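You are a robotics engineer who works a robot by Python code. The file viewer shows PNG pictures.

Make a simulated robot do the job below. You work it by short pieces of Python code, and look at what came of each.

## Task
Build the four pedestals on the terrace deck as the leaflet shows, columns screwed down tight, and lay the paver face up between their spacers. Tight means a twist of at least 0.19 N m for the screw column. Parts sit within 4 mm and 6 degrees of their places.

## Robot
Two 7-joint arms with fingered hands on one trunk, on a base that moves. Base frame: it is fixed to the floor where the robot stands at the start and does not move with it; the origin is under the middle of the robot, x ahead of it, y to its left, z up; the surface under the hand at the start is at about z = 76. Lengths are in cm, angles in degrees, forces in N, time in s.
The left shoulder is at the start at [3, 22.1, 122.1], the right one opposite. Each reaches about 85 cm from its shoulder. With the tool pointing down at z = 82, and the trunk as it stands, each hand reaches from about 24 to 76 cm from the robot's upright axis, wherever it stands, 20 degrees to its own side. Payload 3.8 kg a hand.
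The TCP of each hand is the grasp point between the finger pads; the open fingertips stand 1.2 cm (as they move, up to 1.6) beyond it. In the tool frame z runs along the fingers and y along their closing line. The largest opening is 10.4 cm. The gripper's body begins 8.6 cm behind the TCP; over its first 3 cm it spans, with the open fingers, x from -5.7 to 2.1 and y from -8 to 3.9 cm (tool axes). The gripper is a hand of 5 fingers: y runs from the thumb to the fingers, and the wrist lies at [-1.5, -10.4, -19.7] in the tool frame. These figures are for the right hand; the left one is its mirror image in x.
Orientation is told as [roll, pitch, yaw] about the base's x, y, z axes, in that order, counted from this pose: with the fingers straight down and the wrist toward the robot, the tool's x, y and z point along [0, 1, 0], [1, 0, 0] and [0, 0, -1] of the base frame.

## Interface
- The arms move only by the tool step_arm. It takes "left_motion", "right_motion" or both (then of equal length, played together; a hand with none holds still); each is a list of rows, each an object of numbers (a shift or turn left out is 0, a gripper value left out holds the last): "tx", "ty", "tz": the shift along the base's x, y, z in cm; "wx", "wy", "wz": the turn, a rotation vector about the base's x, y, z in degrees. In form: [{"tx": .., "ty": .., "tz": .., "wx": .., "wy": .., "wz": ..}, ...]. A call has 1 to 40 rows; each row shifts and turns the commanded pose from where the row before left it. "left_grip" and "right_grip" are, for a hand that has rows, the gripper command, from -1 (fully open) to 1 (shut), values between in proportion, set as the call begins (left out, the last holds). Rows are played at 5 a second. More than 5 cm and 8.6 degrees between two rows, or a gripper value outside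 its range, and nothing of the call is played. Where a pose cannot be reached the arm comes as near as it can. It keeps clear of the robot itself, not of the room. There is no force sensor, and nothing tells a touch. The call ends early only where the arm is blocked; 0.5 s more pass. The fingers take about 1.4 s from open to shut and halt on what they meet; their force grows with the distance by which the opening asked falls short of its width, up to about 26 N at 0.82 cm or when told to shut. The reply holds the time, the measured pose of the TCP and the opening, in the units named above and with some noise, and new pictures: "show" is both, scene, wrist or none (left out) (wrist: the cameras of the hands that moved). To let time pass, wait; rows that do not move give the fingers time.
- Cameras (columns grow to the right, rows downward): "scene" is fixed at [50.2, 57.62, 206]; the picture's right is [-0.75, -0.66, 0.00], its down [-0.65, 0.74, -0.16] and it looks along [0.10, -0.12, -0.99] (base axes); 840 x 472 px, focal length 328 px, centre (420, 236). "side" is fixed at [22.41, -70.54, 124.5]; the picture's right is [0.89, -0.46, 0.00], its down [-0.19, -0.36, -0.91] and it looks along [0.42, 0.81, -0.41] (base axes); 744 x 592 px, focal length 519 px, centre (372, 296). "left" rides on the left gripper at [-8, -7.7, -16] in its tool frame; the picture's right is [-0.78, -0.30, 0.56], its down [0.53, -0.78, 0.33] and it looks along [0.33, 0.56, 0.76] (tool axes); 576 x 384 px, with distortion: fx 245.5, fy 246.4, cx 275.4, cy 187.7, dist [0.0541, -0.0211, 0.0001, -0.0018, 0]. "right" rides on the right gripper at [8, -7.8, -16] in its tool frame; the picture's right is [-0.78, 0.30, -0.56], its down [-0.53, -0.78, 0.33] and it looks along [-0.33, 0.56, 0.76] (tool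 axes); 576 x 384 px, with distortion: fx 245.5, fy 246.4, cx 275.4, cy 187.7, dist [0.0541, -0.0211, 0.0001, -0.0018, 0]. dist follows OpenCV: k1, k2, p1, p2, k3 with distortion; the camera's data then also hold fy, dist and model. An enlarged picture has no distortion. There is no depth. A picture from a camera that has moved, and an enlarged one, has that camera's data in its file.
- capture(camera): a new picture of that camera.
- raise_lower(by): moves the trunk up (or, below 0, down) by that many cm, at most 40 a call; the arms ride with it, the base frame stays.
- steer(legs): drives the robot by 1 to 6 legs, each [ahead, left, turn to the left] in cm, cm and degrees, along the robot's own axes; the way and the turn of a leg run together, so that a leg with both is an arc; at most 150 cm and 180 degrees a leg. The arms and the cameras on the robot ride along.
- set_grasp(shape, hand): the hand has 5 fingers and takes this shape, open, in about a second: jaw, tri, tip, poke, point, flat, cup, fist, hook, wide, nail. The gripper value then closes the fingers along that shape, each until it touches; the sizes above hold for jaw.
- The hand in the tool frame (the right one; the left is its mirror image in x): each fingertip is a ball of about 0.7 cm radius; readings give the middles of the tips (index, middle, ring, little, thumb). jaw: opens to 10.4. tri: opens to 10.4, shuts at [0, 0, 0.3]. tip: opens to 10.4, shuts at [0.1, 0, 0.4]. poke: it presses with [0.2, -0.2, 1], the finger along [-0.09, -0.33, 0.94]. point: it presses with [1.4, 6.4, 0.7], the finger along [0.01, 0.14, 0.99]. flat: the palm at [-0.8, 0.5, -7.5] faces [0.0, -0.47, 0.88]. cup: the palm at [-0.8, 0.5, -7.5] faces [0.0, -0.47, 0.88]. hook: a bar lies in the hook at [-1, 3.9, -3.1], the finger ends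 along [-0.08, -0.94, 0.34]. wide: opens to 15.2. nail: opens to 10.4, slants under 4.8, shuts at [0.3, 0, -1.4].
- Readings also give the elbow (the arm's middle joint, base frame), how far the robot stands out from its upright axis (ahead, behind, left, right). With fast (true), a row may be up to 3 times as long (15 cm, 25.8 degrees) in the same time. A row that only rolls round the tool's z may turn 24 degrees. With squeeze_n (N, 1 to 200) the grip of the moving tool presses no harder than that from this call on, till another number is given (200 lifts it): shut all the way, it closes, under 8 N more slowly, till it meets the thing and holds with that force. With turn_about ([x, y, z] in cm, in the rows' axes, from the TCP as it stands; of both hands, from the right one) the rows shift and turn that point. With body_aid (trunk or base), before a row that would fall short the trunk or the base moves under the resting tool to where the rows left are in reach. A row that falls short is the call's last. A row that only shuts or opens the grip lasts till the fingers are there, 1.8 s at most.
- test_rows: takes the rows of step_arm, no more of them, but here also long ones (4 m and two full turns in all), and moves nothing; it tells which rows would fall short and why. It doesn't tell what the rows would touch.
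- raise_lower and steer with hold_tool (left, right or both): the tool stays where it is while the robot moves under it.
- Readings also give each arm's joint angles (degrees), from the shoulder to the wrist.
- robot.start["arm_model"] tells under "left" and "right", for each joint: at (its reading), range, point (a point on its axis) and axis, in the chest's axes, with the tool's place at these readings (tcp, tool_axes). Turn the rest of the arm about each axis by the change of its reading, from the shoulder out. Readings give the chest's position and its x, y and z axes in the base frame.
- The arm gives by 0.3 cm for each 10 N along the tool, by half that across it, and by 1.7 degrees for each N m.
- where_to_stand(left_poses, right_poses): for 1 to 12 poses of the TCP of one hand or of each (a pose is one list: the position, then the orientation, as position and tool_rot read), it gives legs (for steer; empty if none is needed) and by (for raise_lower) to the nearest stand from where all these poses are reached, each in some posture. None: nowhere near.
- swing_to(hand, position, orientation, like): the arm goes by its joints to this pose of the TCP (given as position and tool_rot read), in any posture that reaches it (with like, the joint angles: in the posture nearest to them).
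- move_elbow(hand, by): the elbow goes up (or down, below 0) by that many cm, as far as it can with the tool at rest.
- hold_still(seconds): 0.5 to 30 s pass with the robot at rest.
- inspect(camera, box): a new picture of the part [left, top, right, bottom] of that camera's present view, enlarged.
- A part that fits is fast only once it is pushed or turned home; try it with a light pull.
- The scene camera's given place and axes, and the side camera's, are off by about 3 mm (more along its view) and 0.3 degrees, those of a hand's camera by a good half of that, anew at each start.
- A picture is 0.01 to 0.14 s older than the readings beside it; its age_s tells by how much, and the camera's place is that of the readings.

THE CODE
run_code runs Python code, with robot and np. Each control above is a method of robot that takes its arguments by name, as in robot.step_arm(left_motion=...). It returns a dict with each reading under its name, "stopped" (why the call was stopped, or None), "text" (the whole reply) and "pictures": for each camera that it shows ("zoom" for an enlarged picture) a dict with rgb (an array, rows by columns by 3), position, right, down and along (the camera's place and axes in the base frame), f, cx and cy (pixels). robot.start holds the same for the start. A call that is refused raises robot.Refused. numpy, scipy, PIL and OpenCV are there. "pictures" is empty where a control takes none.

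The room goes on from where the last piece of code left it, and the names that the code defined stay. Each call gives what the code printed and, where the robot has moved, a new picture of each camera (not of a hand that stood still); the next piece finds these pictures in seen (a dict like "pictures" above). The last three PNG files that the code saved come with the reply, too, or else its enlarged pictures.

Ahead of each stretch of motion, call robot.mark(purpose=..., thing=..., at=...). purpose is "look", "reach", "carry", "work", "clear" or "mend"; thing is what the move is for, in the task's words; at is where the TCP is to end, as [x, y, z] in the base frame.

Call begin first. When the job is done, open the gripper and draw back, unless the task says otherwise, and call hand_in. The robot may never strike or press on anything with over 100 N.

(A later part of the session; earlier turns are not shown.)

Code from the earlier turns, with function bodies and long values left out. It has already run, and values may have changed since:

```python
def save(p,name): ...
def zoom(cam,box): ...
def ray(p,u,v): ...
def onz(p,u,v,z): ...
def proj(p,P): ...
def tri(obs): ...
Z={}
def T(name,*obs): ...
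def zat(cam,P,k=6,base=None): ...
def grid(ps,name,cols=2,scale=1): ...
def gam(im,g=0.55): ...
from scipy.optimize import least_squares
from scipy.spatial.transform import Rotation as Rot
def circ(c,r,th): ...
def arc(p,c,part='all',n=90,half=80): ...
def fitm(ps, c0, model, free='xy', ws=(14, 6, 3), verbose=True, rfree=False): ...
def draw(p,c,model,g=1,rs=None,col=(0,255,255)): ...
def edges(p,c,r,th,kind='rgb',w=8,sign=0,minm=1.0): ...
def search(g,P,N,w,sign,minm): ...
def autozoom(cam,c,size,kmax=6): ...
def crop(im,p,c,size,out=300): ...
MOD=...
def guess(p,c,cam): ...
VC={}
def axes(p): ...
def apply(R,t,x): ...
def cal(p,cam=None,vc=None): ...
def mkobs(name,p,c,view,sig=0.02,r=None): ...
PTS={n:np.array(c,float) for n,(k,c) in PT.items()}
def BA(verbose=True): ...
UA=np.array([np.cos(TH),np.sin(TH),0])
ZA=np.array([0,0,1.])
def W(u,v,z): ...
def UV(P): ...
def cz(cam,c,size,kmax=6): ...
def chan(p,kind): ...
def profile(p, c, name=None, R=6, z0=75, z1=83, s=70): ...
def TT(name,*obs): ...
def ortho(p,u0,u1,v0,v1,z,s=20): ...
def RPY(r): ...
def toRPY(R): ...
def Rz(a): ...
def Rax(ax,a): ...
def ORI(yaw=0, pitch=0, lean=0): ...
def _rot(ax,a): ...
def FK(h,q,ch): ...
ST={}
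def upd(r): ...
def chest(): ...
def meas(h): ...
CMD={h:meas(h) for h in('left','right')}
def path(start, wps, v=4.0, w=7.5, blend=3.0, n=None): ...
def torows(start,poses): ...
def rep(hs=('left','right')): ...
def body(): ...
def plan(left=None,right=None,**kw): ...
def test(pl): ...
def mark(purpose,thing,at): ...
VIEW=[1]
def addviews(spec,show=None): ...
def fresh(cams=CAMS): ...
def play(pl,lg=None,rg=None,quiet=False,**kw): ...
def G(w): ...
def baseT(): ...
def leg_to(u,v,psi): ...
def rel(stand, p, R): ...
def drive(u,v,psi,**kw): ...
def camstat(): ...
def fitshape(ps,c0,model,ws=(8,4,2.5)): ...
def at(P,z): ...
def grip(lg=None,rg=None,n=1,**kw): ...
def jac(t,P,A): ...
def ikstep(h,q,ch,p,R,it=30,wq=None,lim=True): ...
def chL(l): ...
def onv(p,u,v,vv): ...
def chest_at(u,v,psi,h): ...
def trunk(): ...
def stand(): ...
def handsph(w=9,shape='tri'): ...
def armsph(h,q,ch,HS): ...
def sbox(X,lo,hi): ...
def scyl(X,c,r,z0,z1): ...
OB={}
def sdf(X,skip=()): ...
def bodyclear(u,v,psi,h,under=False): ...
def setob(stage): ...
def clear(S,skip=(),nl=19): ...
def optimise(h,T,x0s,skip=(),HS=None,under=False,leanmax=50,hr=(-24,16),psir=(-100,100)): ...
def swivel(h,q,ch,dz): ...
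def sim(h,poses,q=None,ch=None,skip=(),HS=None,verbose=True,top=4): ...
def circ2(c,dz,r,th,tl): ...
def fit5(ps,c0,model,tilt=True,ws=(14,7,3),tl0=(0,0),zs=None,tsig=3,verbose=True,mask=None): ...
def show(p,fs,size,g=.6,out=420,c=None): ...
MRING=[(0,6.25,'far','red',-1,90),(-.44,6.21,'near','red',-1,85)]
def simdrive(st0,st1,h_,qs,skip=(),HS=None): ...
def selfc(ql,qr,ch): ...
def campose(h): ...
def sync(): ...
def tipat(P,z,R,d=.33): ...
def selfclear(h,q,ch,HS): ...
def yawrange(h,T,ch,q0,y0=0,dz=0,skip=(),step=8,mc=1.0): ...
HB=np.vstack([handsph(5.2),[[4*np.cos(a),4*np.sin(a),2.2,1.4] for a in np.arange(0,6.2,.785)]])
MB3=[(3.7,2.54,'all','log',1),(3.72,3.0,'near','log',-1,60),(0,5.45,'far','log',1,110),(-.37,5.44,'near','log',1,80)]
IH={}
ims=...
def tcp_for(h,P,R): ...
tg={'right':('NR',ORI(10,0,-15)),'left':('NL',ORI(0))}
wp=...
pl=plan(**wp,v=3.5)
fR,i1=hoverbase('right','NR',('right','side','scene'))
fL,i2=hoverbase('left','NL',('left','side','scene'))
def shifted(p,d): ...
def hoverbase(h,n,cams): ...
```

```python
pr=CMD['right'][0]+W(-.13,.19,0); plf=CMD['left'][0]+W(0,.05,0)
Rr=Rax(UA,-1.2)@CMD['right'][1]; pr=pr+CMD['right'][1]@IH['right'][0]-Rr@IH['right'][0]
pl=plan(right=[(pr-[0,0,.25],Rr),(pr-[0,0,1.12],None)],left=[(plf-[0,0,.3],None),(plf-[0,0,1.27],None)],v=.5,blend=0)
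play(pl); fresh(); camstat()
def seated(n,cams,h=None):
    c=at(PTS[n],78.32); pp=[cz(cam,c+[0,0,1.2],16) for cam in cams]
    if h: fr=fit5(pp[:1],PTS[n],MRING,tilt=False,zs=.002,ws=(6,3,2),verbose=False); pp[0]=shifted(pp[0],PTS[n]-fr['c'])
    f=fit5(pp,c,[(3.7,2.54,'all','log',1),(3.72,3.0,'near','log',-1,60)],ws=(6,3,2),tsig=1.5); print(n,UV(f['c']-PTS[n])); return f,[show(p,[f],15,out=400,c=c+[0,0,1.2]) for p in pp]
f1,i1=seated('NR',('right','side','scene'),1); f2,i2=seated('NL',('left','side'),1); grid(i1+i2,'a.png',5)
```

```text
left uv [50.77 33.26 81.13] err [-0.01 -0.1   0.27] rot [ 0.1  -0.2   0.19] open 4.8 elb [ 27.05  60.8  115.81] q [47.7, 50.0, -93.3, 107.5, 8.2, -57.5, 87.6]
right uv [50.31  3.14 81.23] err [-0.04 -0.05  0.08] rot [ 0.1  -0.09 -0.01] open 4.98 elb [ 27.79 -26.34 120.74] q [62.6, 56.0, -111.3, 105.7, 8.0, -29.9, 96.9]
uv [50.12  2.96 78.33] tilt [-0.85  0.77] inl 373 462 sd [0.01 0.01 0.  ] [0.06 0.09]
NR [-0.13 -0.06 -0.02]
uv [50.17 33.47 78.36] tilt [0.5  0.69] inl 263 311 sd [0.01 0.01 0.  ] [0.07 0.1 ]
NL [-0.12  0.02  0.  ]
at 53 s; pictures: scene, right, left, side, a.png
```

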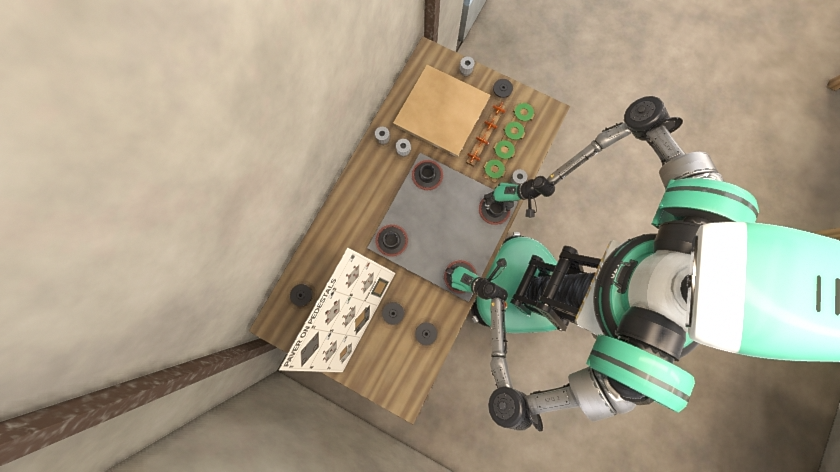

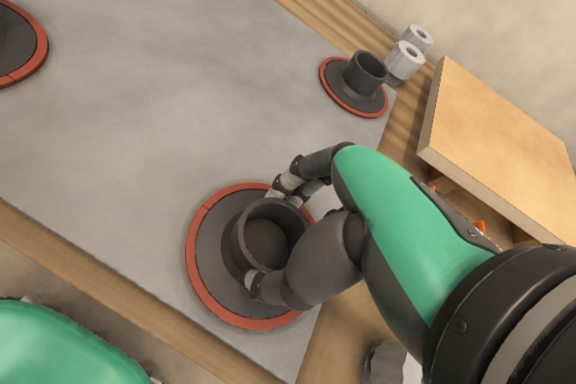

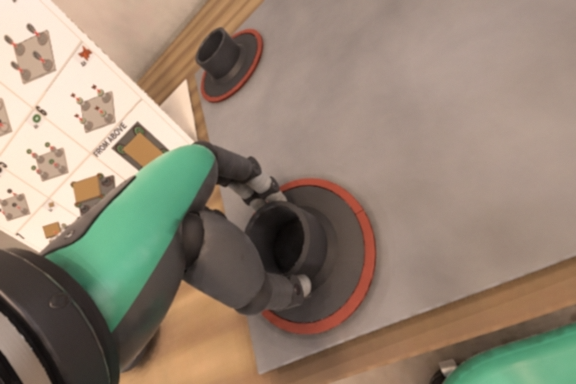

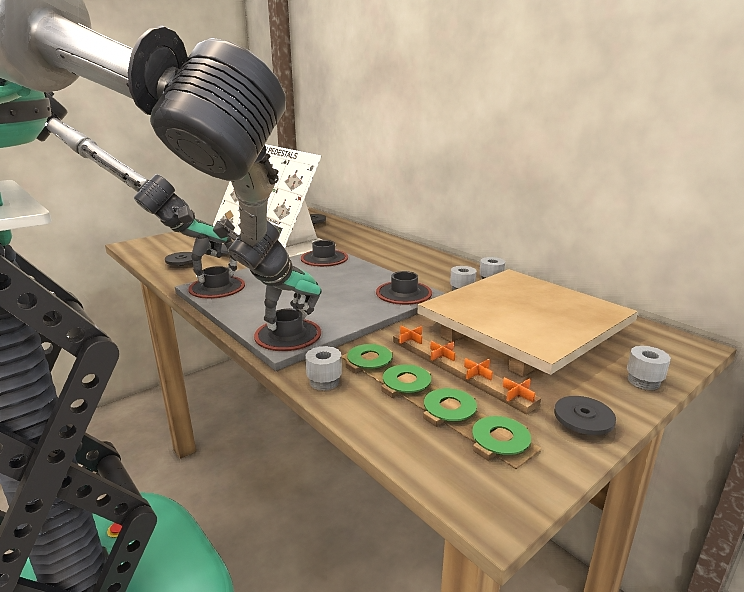

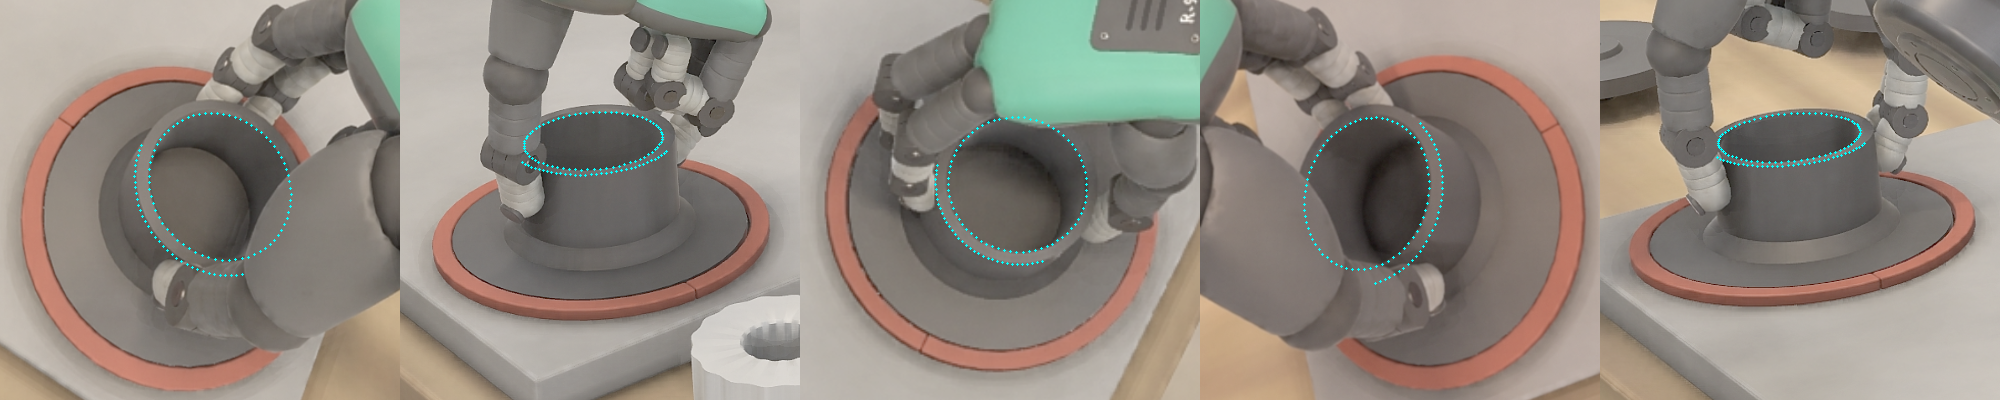

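```python
for n in('NR','NL'): OB[n]=(UV(PTS[n]),3.2,77,82.05)
print([yawrange('right',at(PTS['NR'],85),chest(),ST['right_joint angles'],y0=10,dz=dz,skip=('NR',)) for dz in(0,-5,-10)])
mark('clear','pedestal bases',CMD['right'][0]+[0,0,5])
grip(G(8.6),G(8.6),quiet=True)
Rc=ORI(35); gc=tipat(PTS['c1'],80.2,Rc)
pl=plan(right=[(CMD['right'][0]+[0,0,4.5],None),(gc+[0,0,5.5],Rc),(gc+[0,0,2.5],None),(gc,None)],left=[(CMD['left'][0]+[0,0,5],None),(W(49,35,89),None)],v=3)
for h in pl: sim(h,pl[h],skip=('c1','NR','NL'))
mark('reach','screw column',gc)
play(pl); fresh(); camstat()
p=cz('right',PTS['c1'],12); ps=cz('side',PTS['c1'],12); grid([p,ps],'a.png')
```

```text
[([(50, 'j3'), (-94, 'j6')], array([ 30., -26., 123.])), ([(218, 'j7'), (-70, 'j6')], array([ 25., -27., 118.])), ([(218, 'j7'), (-86, 'j6')], array([ 21., -26., 113.]))]
left tips [[-0.84, 5.07, 0.46], [0.94, 4.99, 0.42], [2.49, -0.72, -5.58], [3.59, -0.84, -6.13], [-0.03, -5.08, 0.29]]
right tips [[0.98, 5.04, 0.42], [-0.92, 5.03, 0.41], [-2.46, -0.69, -5.58], [-3.64, -0.84, -6.23], [-0.02, -5.09, 0.35]]
left err 0.0 q [ 53.  61. -91. 124.  16. -64.  83.] margin 20 j4 el [ 25.  64. 120.] [('deck', (7.2, 27, 0)), ('table', (9.4, 27, 0)), ('h3', (16.8, 44, 0)), ('wedge', (16.9, 36, 0))]
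right err 0.0 q [  76.   72. -127.  101.   31.   -5.   43.] margin 2 j3 el [ 22. -31. 126.] [('deck', (8.4, 27, 0)), ('table', (8.6, 27, 9)), ('paver', (19.1, 36, 4)), ('FR', (20.1, 36, 0))]
left uv [49.   35.   89.01] err [ 0.   -0.    0.01] rot [ 0.   -0.2   0.09] open 8.62 elb [ 24.89  64.14 119.64] q [51.9, 60.7, -89.6, 123.9, 15.5, -64.0, 82.8]
right uv [ 47.38 -12.61  80.28] err [-0.08 -0.04 -0.25] rot [ 0.08  0.06 -0.01] open 8.63 elb [ 21.55 -31.08 124.99] q [71.1, 73.3, -121.8, 101.1, 44.0, -5.9, 28.0]
at 57 s; pictures: scene, right, left, side, a.png
```

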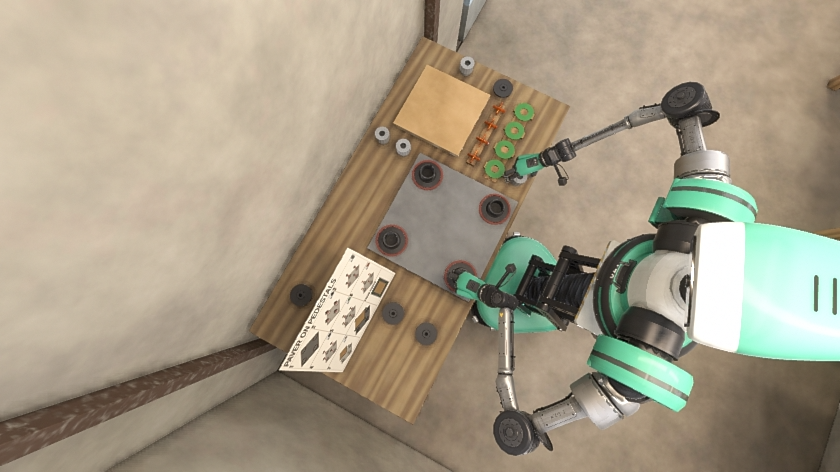

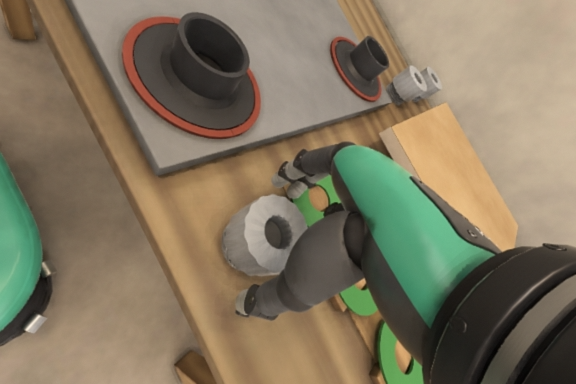

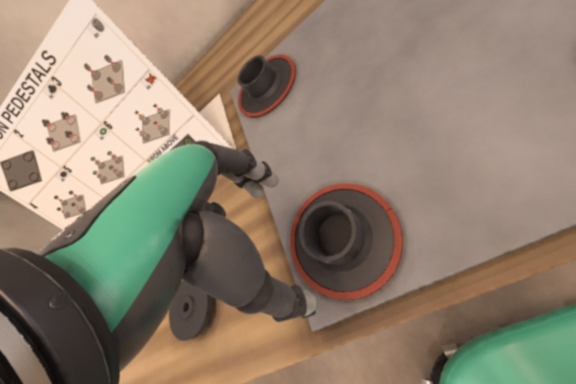

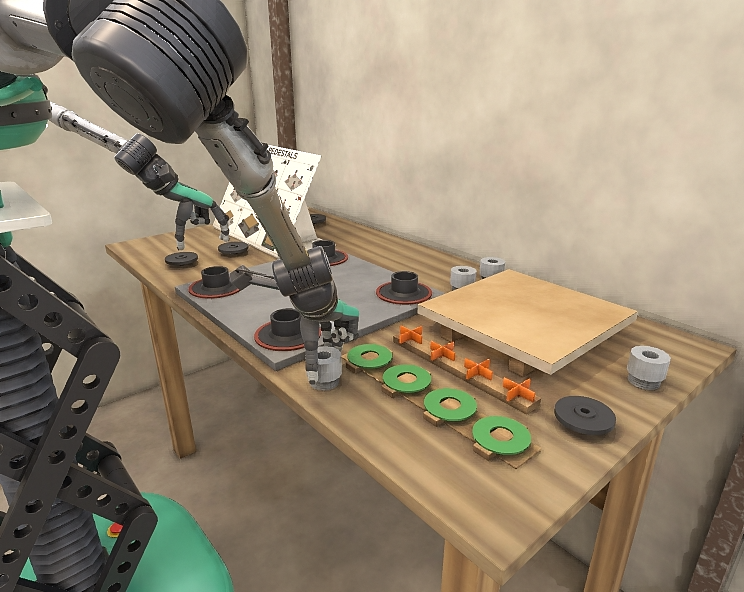

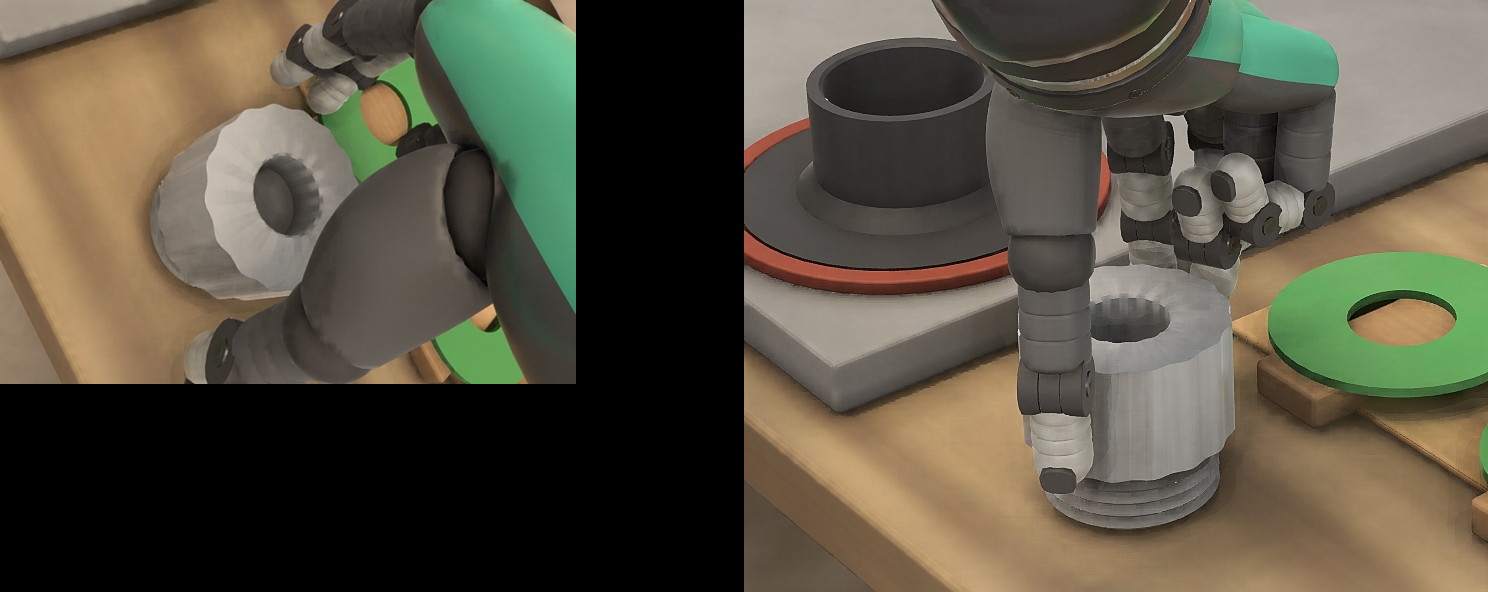

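```python
grip(rg=1,squeeze_n=14)
def arcposes(c,y0,y1,z0,z1=None,step=18,off=(0,0,0),R=None):
    n=int(np.ceil(abs(y1-y0)/step))+1; wt=np.ones(n); wt[0]=wt[-1]=.5; f=np.cumsum(wt)/wt.sum(); z1=z0 if z1 is None else z1
    return [(at(c,z0+(z1-z0)*a)-ORI(y0+(y1-y0)*a)@np.array(off),ORI(y0+(y1-y0)*a)) for a in f]
for dz in(-8,-12,-16):
    q=swivel('right',ST['right_joint angles'],chest(),dz); print(dz,q.round(0))
    for y0,y1 in((130,-50),(170,-70)):
        q1=sim('right',path(CMD['right'],[(CMD['right'][0]+[0,0,8],ORI(60)),(at(PTS['NR'],88),ORI(y0)),(at(PTS['NR'],86),None)]),q,skip=('c1','NR'),top=1)
        q2=sim('right',arcposes(PTS['NR'],y0,y1,86),q1,skip=('c1','NR'),top=1); qs=sim.last['qs']
        print('   max step',abs(np.diff(qs,axis=0)).max(0).round(0),np.min([selfclear('right',a,chest(),handsph(8)) for a in qs],0),min(selfc(ST['left_joint angles'],a,chest()) for a in qs))
```

```text
right uv [ 47.39 -12.64  80.31] err [-0.06 -0.06 -0.22] rot [ 0.08  0.06 -0.01] open 5.09 elb [ 21.22 -31.07 125.05] q [71.0, 73.4, -121.6, 101.2, 43.8, -6.0, 28.0]
right tips [[0.92, 3.18, 0.35], [-0.82, 3.28, 0.46], [-2.5, -0.71, -5.79], [-3.6, -0.79, -6.4], [0.01, -3.54, 0.24]]
-8 [ -3.  67. -34. 101.  68. -25. -18.]
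right err 0.0 q [  40.   35.  -52.   77.   87.  -90. -101.] margin 23 j6 el [ 29. -19. 111.] [('table', (9.7, 27, 0))]
right err 0.0 q [  2.  10. -31. 107. -28. -96.  77.] margin 18 j6 el [ 15.  -7. 101.] [('deck', (11.8, 27, 0))]
   max step [ 7.  9.  4.  8. 21. 12. 27.] [-0.44  6.82] 8.737376513487888
right err 0.0 q [  49.   25.  -63.   67.   80. -107. -133.] margin 6 j6 el [ 33. -14. 113.] [('table', (9.7, 27, 0))]
right err 0.0 q [   4.   -1.  -27.  100.  -37. -104.   87.] margin 10 j6 el [ 16.  -2. 101.] [('deck', (11.8, 27, 0))]
   max step [ 6.  8.  5.  7. 19. 11. 26.] [-0.66  3.63] 7.105295694467377
-12 [-13.  56. -16. 101.  65. -35. -26.]
right err 0.0 q [  36.   32.  -46.   77.   82.  -93. -102.] margin 20 j6 el [ 29. -18. 110.] [('table', (9.7, 27, 0))]
right err 0.0 q [ -2.   2. -25. 107. -36. -92.  70.] margin 23 j6 el [ 13.  -4. 101.] [('deck', (11.8, 27, 0))]
   max step [ 7.  9.  4.  8. 20. 11. 24.] [-0.88  3.91] 8.70719601619107
right err 0.0 q [  47.   24.  -58.   67.   76. -109. -133.] margin 3 j6 el [ 33. -14. 112.] [('table', (9.7, 27, 0))]
right err 0.0 q [   1.   -8.  -21.  100.  -46. -100.   82.] margin 8 j6 el [ 15.   1. 101.] [('deck', (11.8, 27, 0))]
   max step [ 7.  9.  6.  7. 19. 10. 23.] [-1.    0.81] 7.114473980887127
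-16 [-16.  44.  -4. 101.  61. -45. -34.]
right err 0.0 q [  34.   30.  -41.   77.   78.  -96. -102.] margin 17 j6 el [ 28. -17. 109.] [('table', (9.7, 27, 0))]
right err 0.0 q [ -5.  -6. -20. 107. -42. -88.  64.] margin 17 j2 el [ 11.  -0. 101.] [('deck', (11.8, 27, 0))]
   max step [ 7.  9.  5.  8. 19. 10. 22.] [-1.24  1.27] 8.635738397330282
right err 0.0 q [  45.   23.  -54.   67.   72. -111. -134.] margin 1 j6 el [ 32. -13. 111.] [('table', (9.7, 27, 0))]
right err 0.0 q [ -1. -15. -16. 100. -52. -95.  78.] margin 6 j6 el [ 14.   4. 102.] [('deck', (11.8, 27, 0))]
   max step [ 7.  9.  6.  7. 18. 10. 21.] [-1.25 -1.61] 7.134878385962888
at 59 s; pictures: scene, right, side
```

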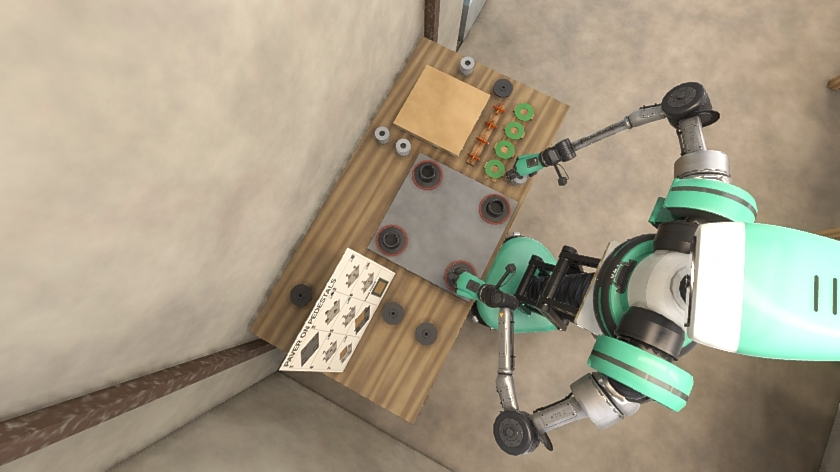

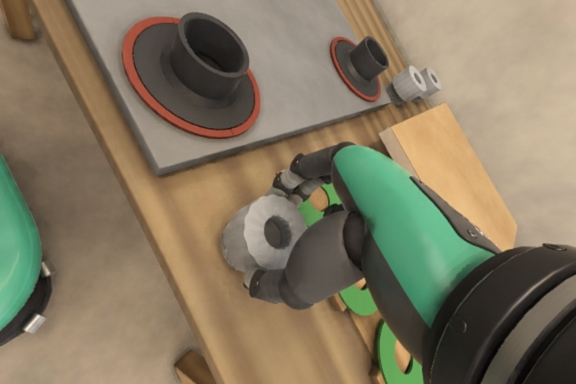

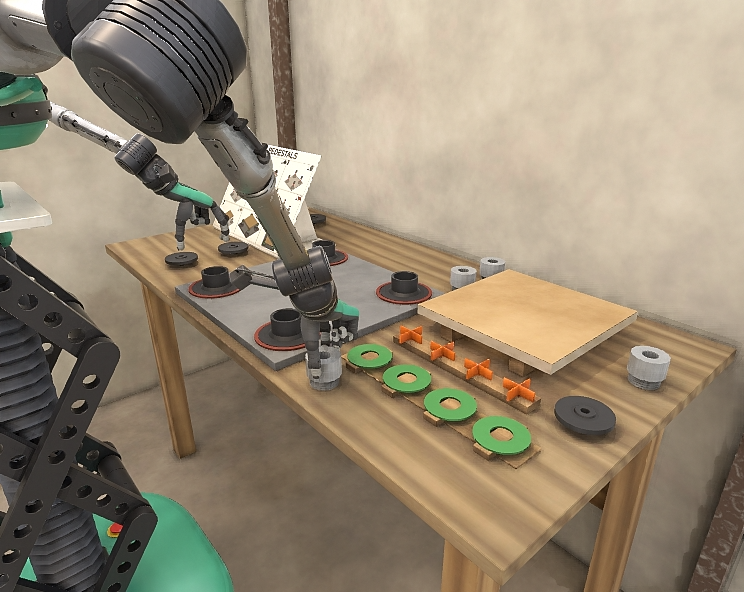

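```python
y0,y1=130,-50
P1=path(CMD['right'],[(CMD['right'][0]+[0,0,7.5],ORI(55)),(at(PTS['NR'],88.5),ORI(y0)),(at(PTS['NR'],87),None)])
q=sim('right',P1,skip=('c1','NR'),top=1); print(abs(np.diff(sim.last['qs'],axis=0)).max(0).round(0))
for k in range(3):
    for a,b in((y0,y1),(y1,y0)):
        q=sim('right',arcposes(PTS['NR'],a,b,86),q,skip=('c1','NR'),top=1); qs=sim.last['qs']
        print('   max step',abs(np.diff(qs,axis=0)).max(0).round(0),np.min([selfclear('right',a,chest(),handsph(8)) for a in qs],0),min(selfc(ST['left_joint angles'],a,chest()) for a in qs))
test({'right':P1+arcposes(PTS['NR'],y0,y1,87)})
```

```text
right err 0.0 q [  80.   39. -115.   78.  130.  -63. -109.] margin 7 j3 el [ 36. -20. 124.] [('table', (9.9, 27, 0))]
[ 2.  4.  7.  3. 55.  9. 62.]
right err 0.0 q [  47.   38.  -85.  107.   19. -100.  122.] margin 8 j3 el [ 30. -20. 113.] [('deck', (11.8, 27, 0))]
   max step [16.  9. 19.  8. 67. 19. 69.] [ 1.87 15.28] 8.737377196048133
right err 0.0 q [  75.   39. -109.   77.  125.  -65. -109.] margin 16 j3 el [ 35. -20. 123.] [('deck', (11.8, 27, 0))]
   max step [13.  6. 15.  8. 55. 17. 60.] [ 2.33 15.28] 8.737376393782586
right err 0.0 q [  47.   38.  -84.  107.   19. -100.  121.] margin 14 j6 el [ 30. -20. 113.] [('deck', (11.8, 27, 0))]
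   max step [14.  6. 15.  8. 54. 17. 61.] [ 1.86 15.28] 8.737377198040823
right err 0.0 q [  75.   39. -109.   77.  125.  -65. -108.] margin 16 j3 el [ 35. -20. 123.] [('deck', (11.8, 27, 0))]
   max step [13.  6. 15.  8. 54. 17. 59.] [ 2.32 15.28] 8.737376395780936
right err 0.0 q [  47.   38.  -84.  107.   19. -100.  121.] margin 14 j6 el [ 30. -20. 113.] [('deck', (11.8, 27, 0))]
   max step [14.  6. 14.  8. 53. 17. 60.] [ 1.86 15.28] 8.737377198476167
right err 0.0 q [  75.   39. -108.   77.  125.  -65. -108.] margin 17 j3 el [ 35. -20. 123.] [('deck', (11.8, 27, 0))]
   max step [13.  6. 15.  8. 54. 17. 59.] [ 2.32 15.28] 8.737376396181794
['every row is in reach']
at 59 s; pictures: scene, side
```

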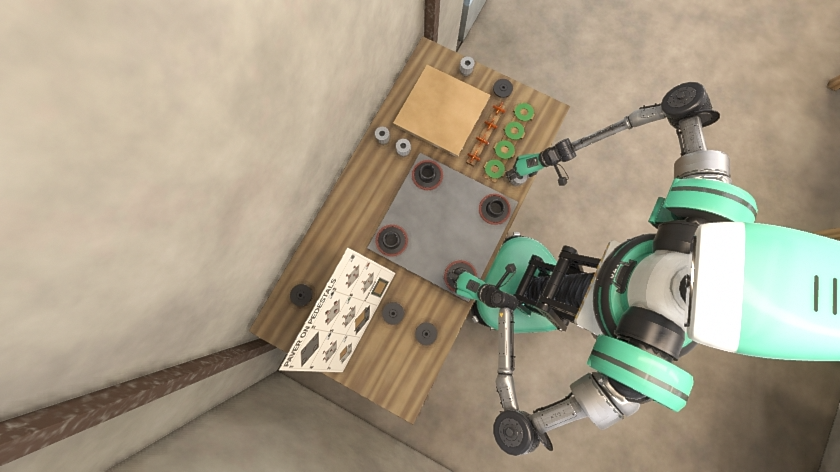

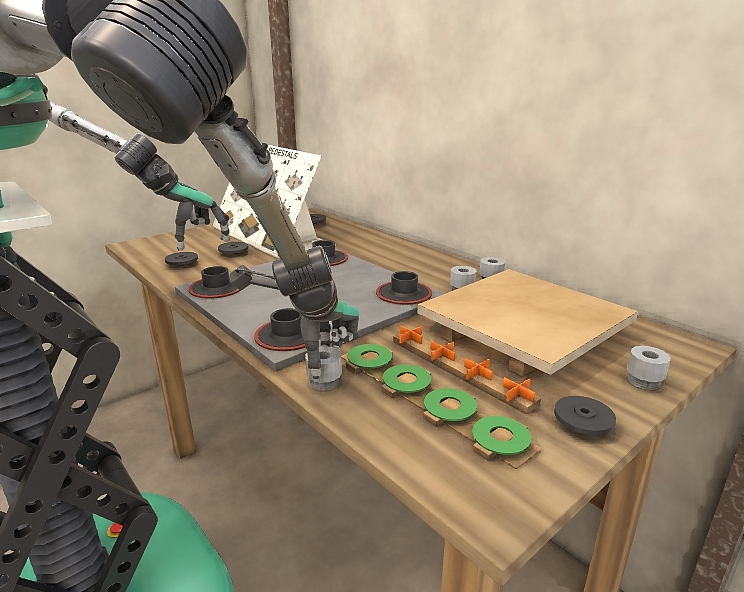

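```python
mark('carry','screw column',at(PTS['NR'],86))
r=robot.move_elbow(hand='right',by=-4.5); upd(r); print(r['stopped']); rep(['right'])
P1=path(CMD['right'],[(CMD['right'][0]+[0,0,7.5],ORI(55)),(at(PTS['NR'],88.3),ORI(y0-10)),(at(PTS['NR'],87.2),ORI(y0))],w=8.3)
q=sim('right',P1,skip=('c1','NR'),top=1); print(abs(np.diff(sim.last['qs'],axis=0)).max(0).round(0))
for a,b in((y0,y1),(y1,y0)):
    q=sim('right',arcposes(PTS['NR'],a,b,86),q,skip=('c1','NR'),top=1); qs=sim.last['qs']
    print('   max step',abs(np.diff(qs,axis=0)).max(0).round(0),np.min([selfclear('right',a,chest(),handsph(8)) for a in qs],0))
play({'right':P1}); fresh(); camstat()
MC=[(0,2.92,'far','rgb',-1,95),(0,1.27,'near','rgb',1,80),(0,1.27,'far','rgb',1,80),(-3.5,2.92,'near','log',-1,70),(-5.3,2.42,'near','rgb',0,70)]
c=CMD['right'][0]+[0,0,1.15]
pp=[cz(cam,c-[0,0,3],13) for cam in('right','side','scene')]
f=fit5(pp,c,MC[:4],ws=(12,6,3),tsig=1.5); grid([show(p,[dict(f,model=MC)],13,g=.8,out=500,c=c-[0,0,3]) for p in pp],'a.png',3)
```

```text
None
right uv [ 47.49 -12.67  80.45] err [ 0.03 -0.1  -0.08] rot [ 0.08  0.06 -0.01] open 4.89 elb [ 17.34 -31.33 121.21] q [25.2, 74.4, -68.4, 101.0, 67.3, -15.6, -6.4]
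right err 0.0 q [  52.   40.  -71.   79.  100.  -81. -101.] margin 33 j6 el [ 31. -21. 116.] [('table', (10.1, 27, 0))]
[ 3.  5.  2.  4. 17.  7. 20.]
right err 0.0 q [  18.   28.  -51.  107.   -6. -103.   97.] margin 12 j6 el [ 22. -15. 105.] [('deck', (11.8, 27, 0))]
   max step [ 8.  8.  6.  8. 25. 14. 35.] [ 0.95 13.31]
right err 0.0 q [  55.   40.  -77.   77.  103.  -78. -103.] margin 17 j6 el [ 32. -21. 116.] [('deck', (11.8, 27, 0))]
   max step [ 9.  8.  8.  8. 26. 14. 35.] [ 0.91 14.4 ]
right uv [50.28  3.03 87.28] err [0.03 0.01 0.08] rot [0.18 0.41 0.39] open 4.89 elb [ 30.94 -20.38 115.36] q [50.4, 39.5, -68.6, 77.7, 98.8, -83.2, -101.2]
uv [50.3   2.81 88.27] tilt [-2.23  1.93] inl 226 406 sd [0. 0. 0.] [0.1  0.13]
at 64 s; pictures: scene, right, side, a.png
```

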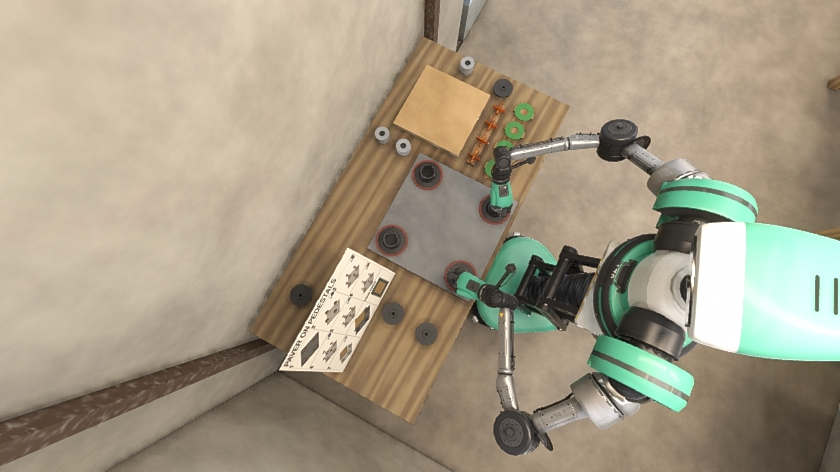

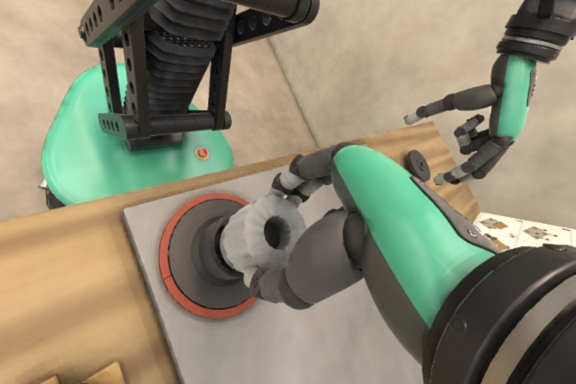

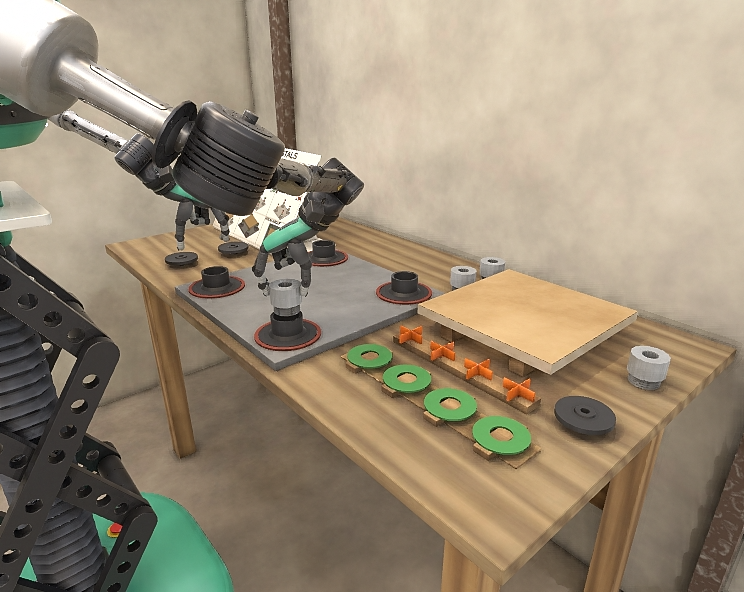

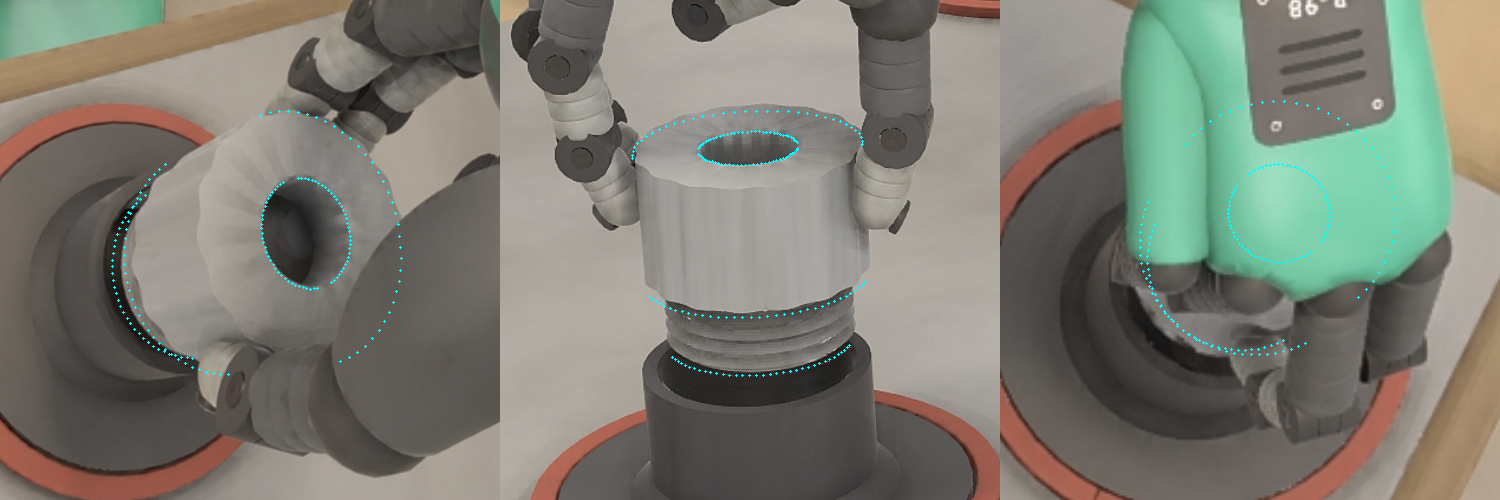

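```python
c,M=fitshape([cal(Z['colS']),cal(Z['colR'])],PTS['c1'],[(0,2.92,'far','rgb',-1,90),(0,1.27,'near','rgb',1,80),(-0.05,1.22,'far','rgb',1,80),(-3.45,2.88,'near','log',-1,50),(-5.3,2.4,'near','wood',1,60)],ws=(6,4,3))
def fitobj(ps,c0,model,sil=(),ws=(10,5,3),tl0=(0,0),tsig=2,zs=None,verbose=True):
    # circles plus silhouette lines sil=[(r,dz0,dz1,kind,sign)]
    x=np.r_[c0,tl0].astype(float)
    def pts(x,it): 
        return circ2(x[:3],it[0],it[1],it[2],x[3:])
    for w in ws:
        E=[]
        for p in ps:
            for m in model:
                if len(m)>6 and p['cam'] not in m[6]: continue
                th=arc(p,x[:3],m[2],n=100,half=m[5] if len(m)>5 else 80); it=(m[0]+0*th,m[1],th); P=proj(p,pts(x,it)); Tn=proj(p,pts(x,(it[0],m[1],th+1e-3)))-P
                N=np.stack([Tn[:,1],-Tn[:,0]],-1); N/=np.linalg.norm(N,axis=1)[:,None]; N*=np.sign((N*(proj(p,pts(x,(it[0],m[1]*1.01,th)))-P)).sum(1))[:,None]
                q,ok=search(chan(p,m[3]),P,N,w,m[4],1.0); E.append((p,(it[0][ok],m[1],th[ok]),q[ok],N[ok]))
            for r_,a,b,kind,sg in sil:
                d=p['position'][:2]-x[:2]; D=np.linalg.norm(d)
                if D<r_*2: continue
                for s_ in(-1,1):
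                    dz=np.linspace(a,b,16); th=np.arctan2(d[1],d[0])+s_*np.arccos(r_/D)+0*dz; P=proj(p,pts(x,(dz,r_,th))); Tn=proj(p,pts(x,(dz+.01,r_,th)))-P
                    N=np.stack([Tn[:,1],-Tn[:,0]],-1); N/=np.linalg.norm(N,axis=1)[:,None]; N*=np.sign((N*(proj(p,pts(x,(dz,r_*1.01,th)))-P)).sum(1))[:,None]
                    q,ok=search(chan(p,kind),P,N,w,sg,1.0); E.append((p,(dz[ok],r_,th[ok]),q[ok],N[ok]))
        E=[e for e in E if len(e[2])]
        def pix(x): return np.concatenate([((proj(p,pts(x,it))-q)*N).sum(1) for p,it,q,N in E])
        fs=max(w/5,.8)
        def res(x):
            r=pix(x)/fs; r=np.sign(r)*np.sqrt(np.log1p(r*r)); return np.r_[r,(x[3:]-np.array(tl0))/np.radians(tsig),(x[2]-c0[2])/(zs or 100)]
        s=least_squares(res,x); x=s.x
    r=pix(x)
    if verbose: print('uv',UV(x[:3]),'tilt',np.degrees(UV([x[3],x[4],0]))[:2],'inl',(abs(r)<1.5).sum(),len(r))
    return dict(c=x[:3],tl=x[3:],n=int((abs(r)<1.5).sum()),N=len(r),model=[m[:6] for m in model],ax=Rot.from_rotvec([*x[3:],0]).as_matrix()@ZA)
MC=[tuple(m) for m in M]; MC[4]=(M[4][0],M[4][1],'near','log',-1,65,('side',))
MC[0]=MC[0][:3]+('rgb',0,90); MC.append((0,2.9,'near','rgb',0,80))
SC=[(2.92,-3.2,-.3,'rgb',0)]
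fr=fit5(pp[:1],PTS['NR'],MRING,tilt=False,zs=.002,ws=(6,3,2)); pp[0]=shifted(pp[0],PTS['NR']-fr['c'])
f=fitobj(pp[:2],f['c'],MC,SC,ws=(7,4,3)); print('bottom',UV(f['c']-5.3*f['ax']))
fb=fitobj([pp[1],cz('left',at(PTS['NR'],81),13)][:1],at(PTS['NR'],78.32),[(3.7,2.54,'near','log',1,80),(3.72,3.0,'near','log',-1,80),(3.72,3.0,'far','log',1,90)],[(3.0,1.4,3.4,'log',0)],ws=(5,3),tsig=.01,zs=.01)
grid([show(p,[f,fb],13,g=.8,out=600,c=c_) for p,c_ in zip(pp[:2],[f['c']-[0,0,3]]*2)],'a.png',2)
```

```text
[ 47.49 -12.57  81.48] [(np.float64(0.0), np.float64(2.91)), (np.float64(-0.07), np.float64(1.23)), (np.float64(-0.1), np.float64(1.27)), (np.float64(-3.39), np.float64(2.88)), (np.float64(-5.23), np.float64(2.41))] 275 450 0.63
uv [50.09  2.91 78.36] tilt [-0.  0.] inl 60 80 sd [0.01 0.   0.  ] [0.01 0.01]
uv [50.45  2.99 88.24] tilt [-0.39  0.81] inl 480 584
bottom [50.37  2.95 82.94]
uv [50.29  3.13 78.32] tilt [0. 0.] inl 119 141
at 64 s; pictures: a.png
```

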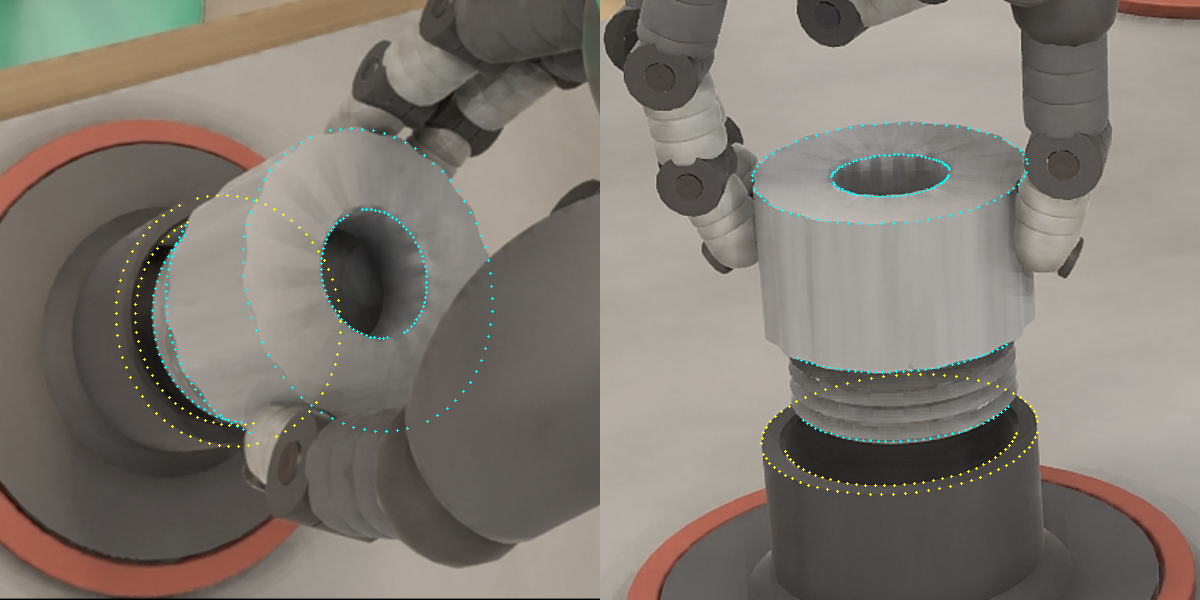

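```python
def colpose(h,c0,cams=('side',),ring=None,ws=(8,4,3),name='a.png',tsig=1.5,model=None):
    fresh(); pp=[cz(cam,np.array(c0)-[0,0,2.5],13) for cam in((h,) if h else ())+tuple(cams)]
    if ring and h:
        try:
            fr=fit5([cz(h,PTS[ring],17)],PTS[ring],MRING,tilt=False,zs=.002,ws=(6,3,2),verbose=False); d=PTS[ring]-fr['c']
            if fr['n']>25 and np.linalg.norm(d)<.45: pp[0]=shifted(pp[0],d)
        except Exception: pass
    f=fitobj(pp,c0,model or MC,SC,ws=ws,tsig=tsig); f['pp']=pp
    if name: grid([show(p,[f],13,g=.8,out=450,c=f['c']-[0,0,2.5]) for p in pp],name,3)
    return f
p0,R=CMD['right']; bot=f['c']-5.3*f['ax']; dR=Rot.from_rotvec([-f['tl'][0]*.7,-f['tl'][1]*.7,0]).as_matrix()
p1=W(50.22,3.05,bot[2])+dR@(p0-bot); R1=dR@R
play(plan(right=[(p1-[0,0,.4],R1),(p1-[0,0,1.4],None)],v=.5,blend=0))
f=colpose('right',W(50.22,3.05,88.24-1.4),ring='NR')
```

```text
right uv [50.09  2.99 86.02] err [ 0.03 -0.11  0.22] rot [-0.04 -0.02  0.09] open 4.88 elb [ 30.89 -20.63 114.77] q [49.1, 39.4, -68.7, 77.5, 97.8, -81.3, -102.0]
uv [50.19  2.97 87.12] tilt [-0.28  0.03] inl 415 581
at 65 s; pictures: scene, right, side, a.png
```

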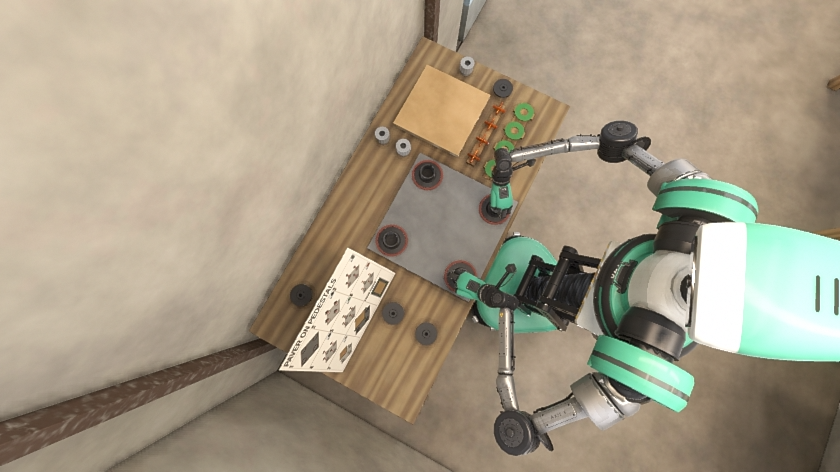

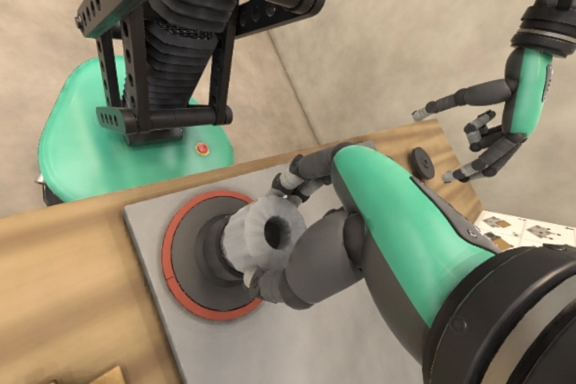

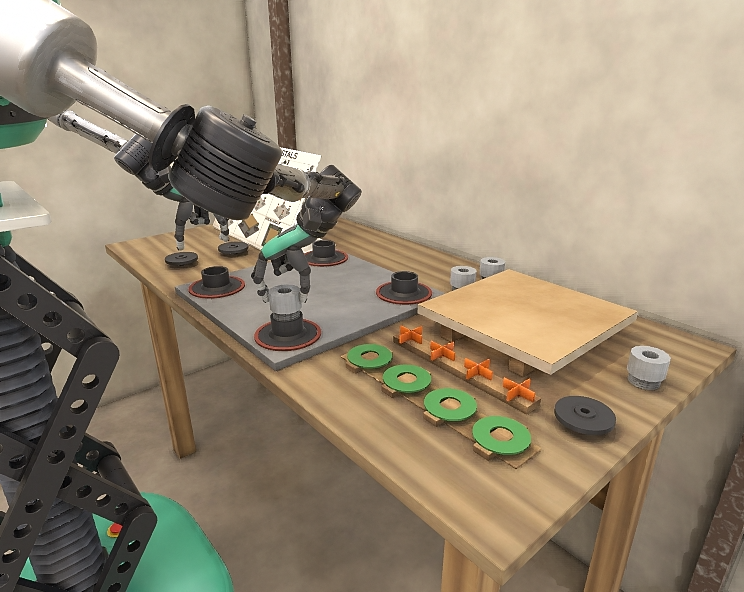

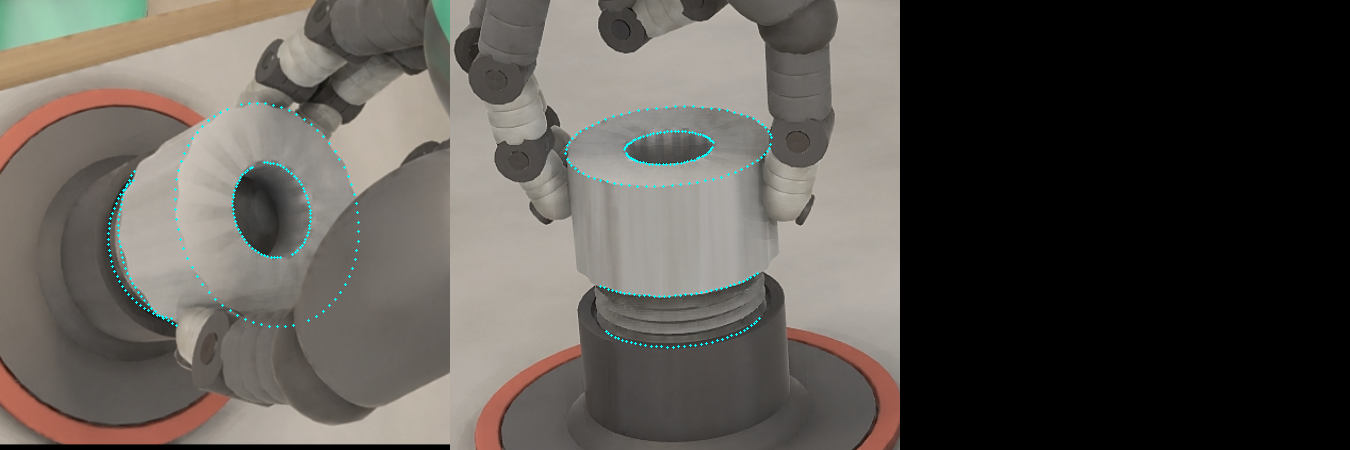

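```python
def turnposes(start,c,ang,dz=0,step=15):
    p,R=start; n=int(np.ceil(abs(ang)/step))+1; wt=np.ones(n); wt[0]=wt[-1]=.5; f=np.cumsum(wt)/wt.sum(); c=at(c,p[2])
    return [(c+Rz(ang*a)@(p-c)+[0,0,dz*a],Rz(ang*a)@R) for a in f]
AX=W(50.21,3.02,0)
mark('work','screw column',CMD['right'][0]-[0,0,1.6])
try:
    play({'right':turnposes(CMD['right'],AX,-180,-.2)})
except robot.Refused as e: print('refused',e)
print(ST['clock'],ST['right_fingertips'])
f=colpose('right',at(AX,86.9),ring='NR',ws=(14,6,3),model=MC[:4]+MC[5:])
```

```text
right uv [50.18  2.87 85.82] err [-0.18 -0.07  0.22] rot [-0.19 -0.17  0.09] open 4.83 elb [ 20.45 -13.95 103.89] q [14.9, 24.7, -47.2, 106.4, -10.2, -101.9, 93.2]
68.4 [[0.92, 3.0, 0.45], [-0.86, 3.14, 0.43], [-2.45, -0.37, -6.58], [-3.68, -0.49, -7.16], [0.01, -3.54, 0.24]]
uv [50.27  3.14 86.89] tilt [-0.08 -0.15] inl 391 506
at 68 s; pictures: scene, right, side, a.png
```

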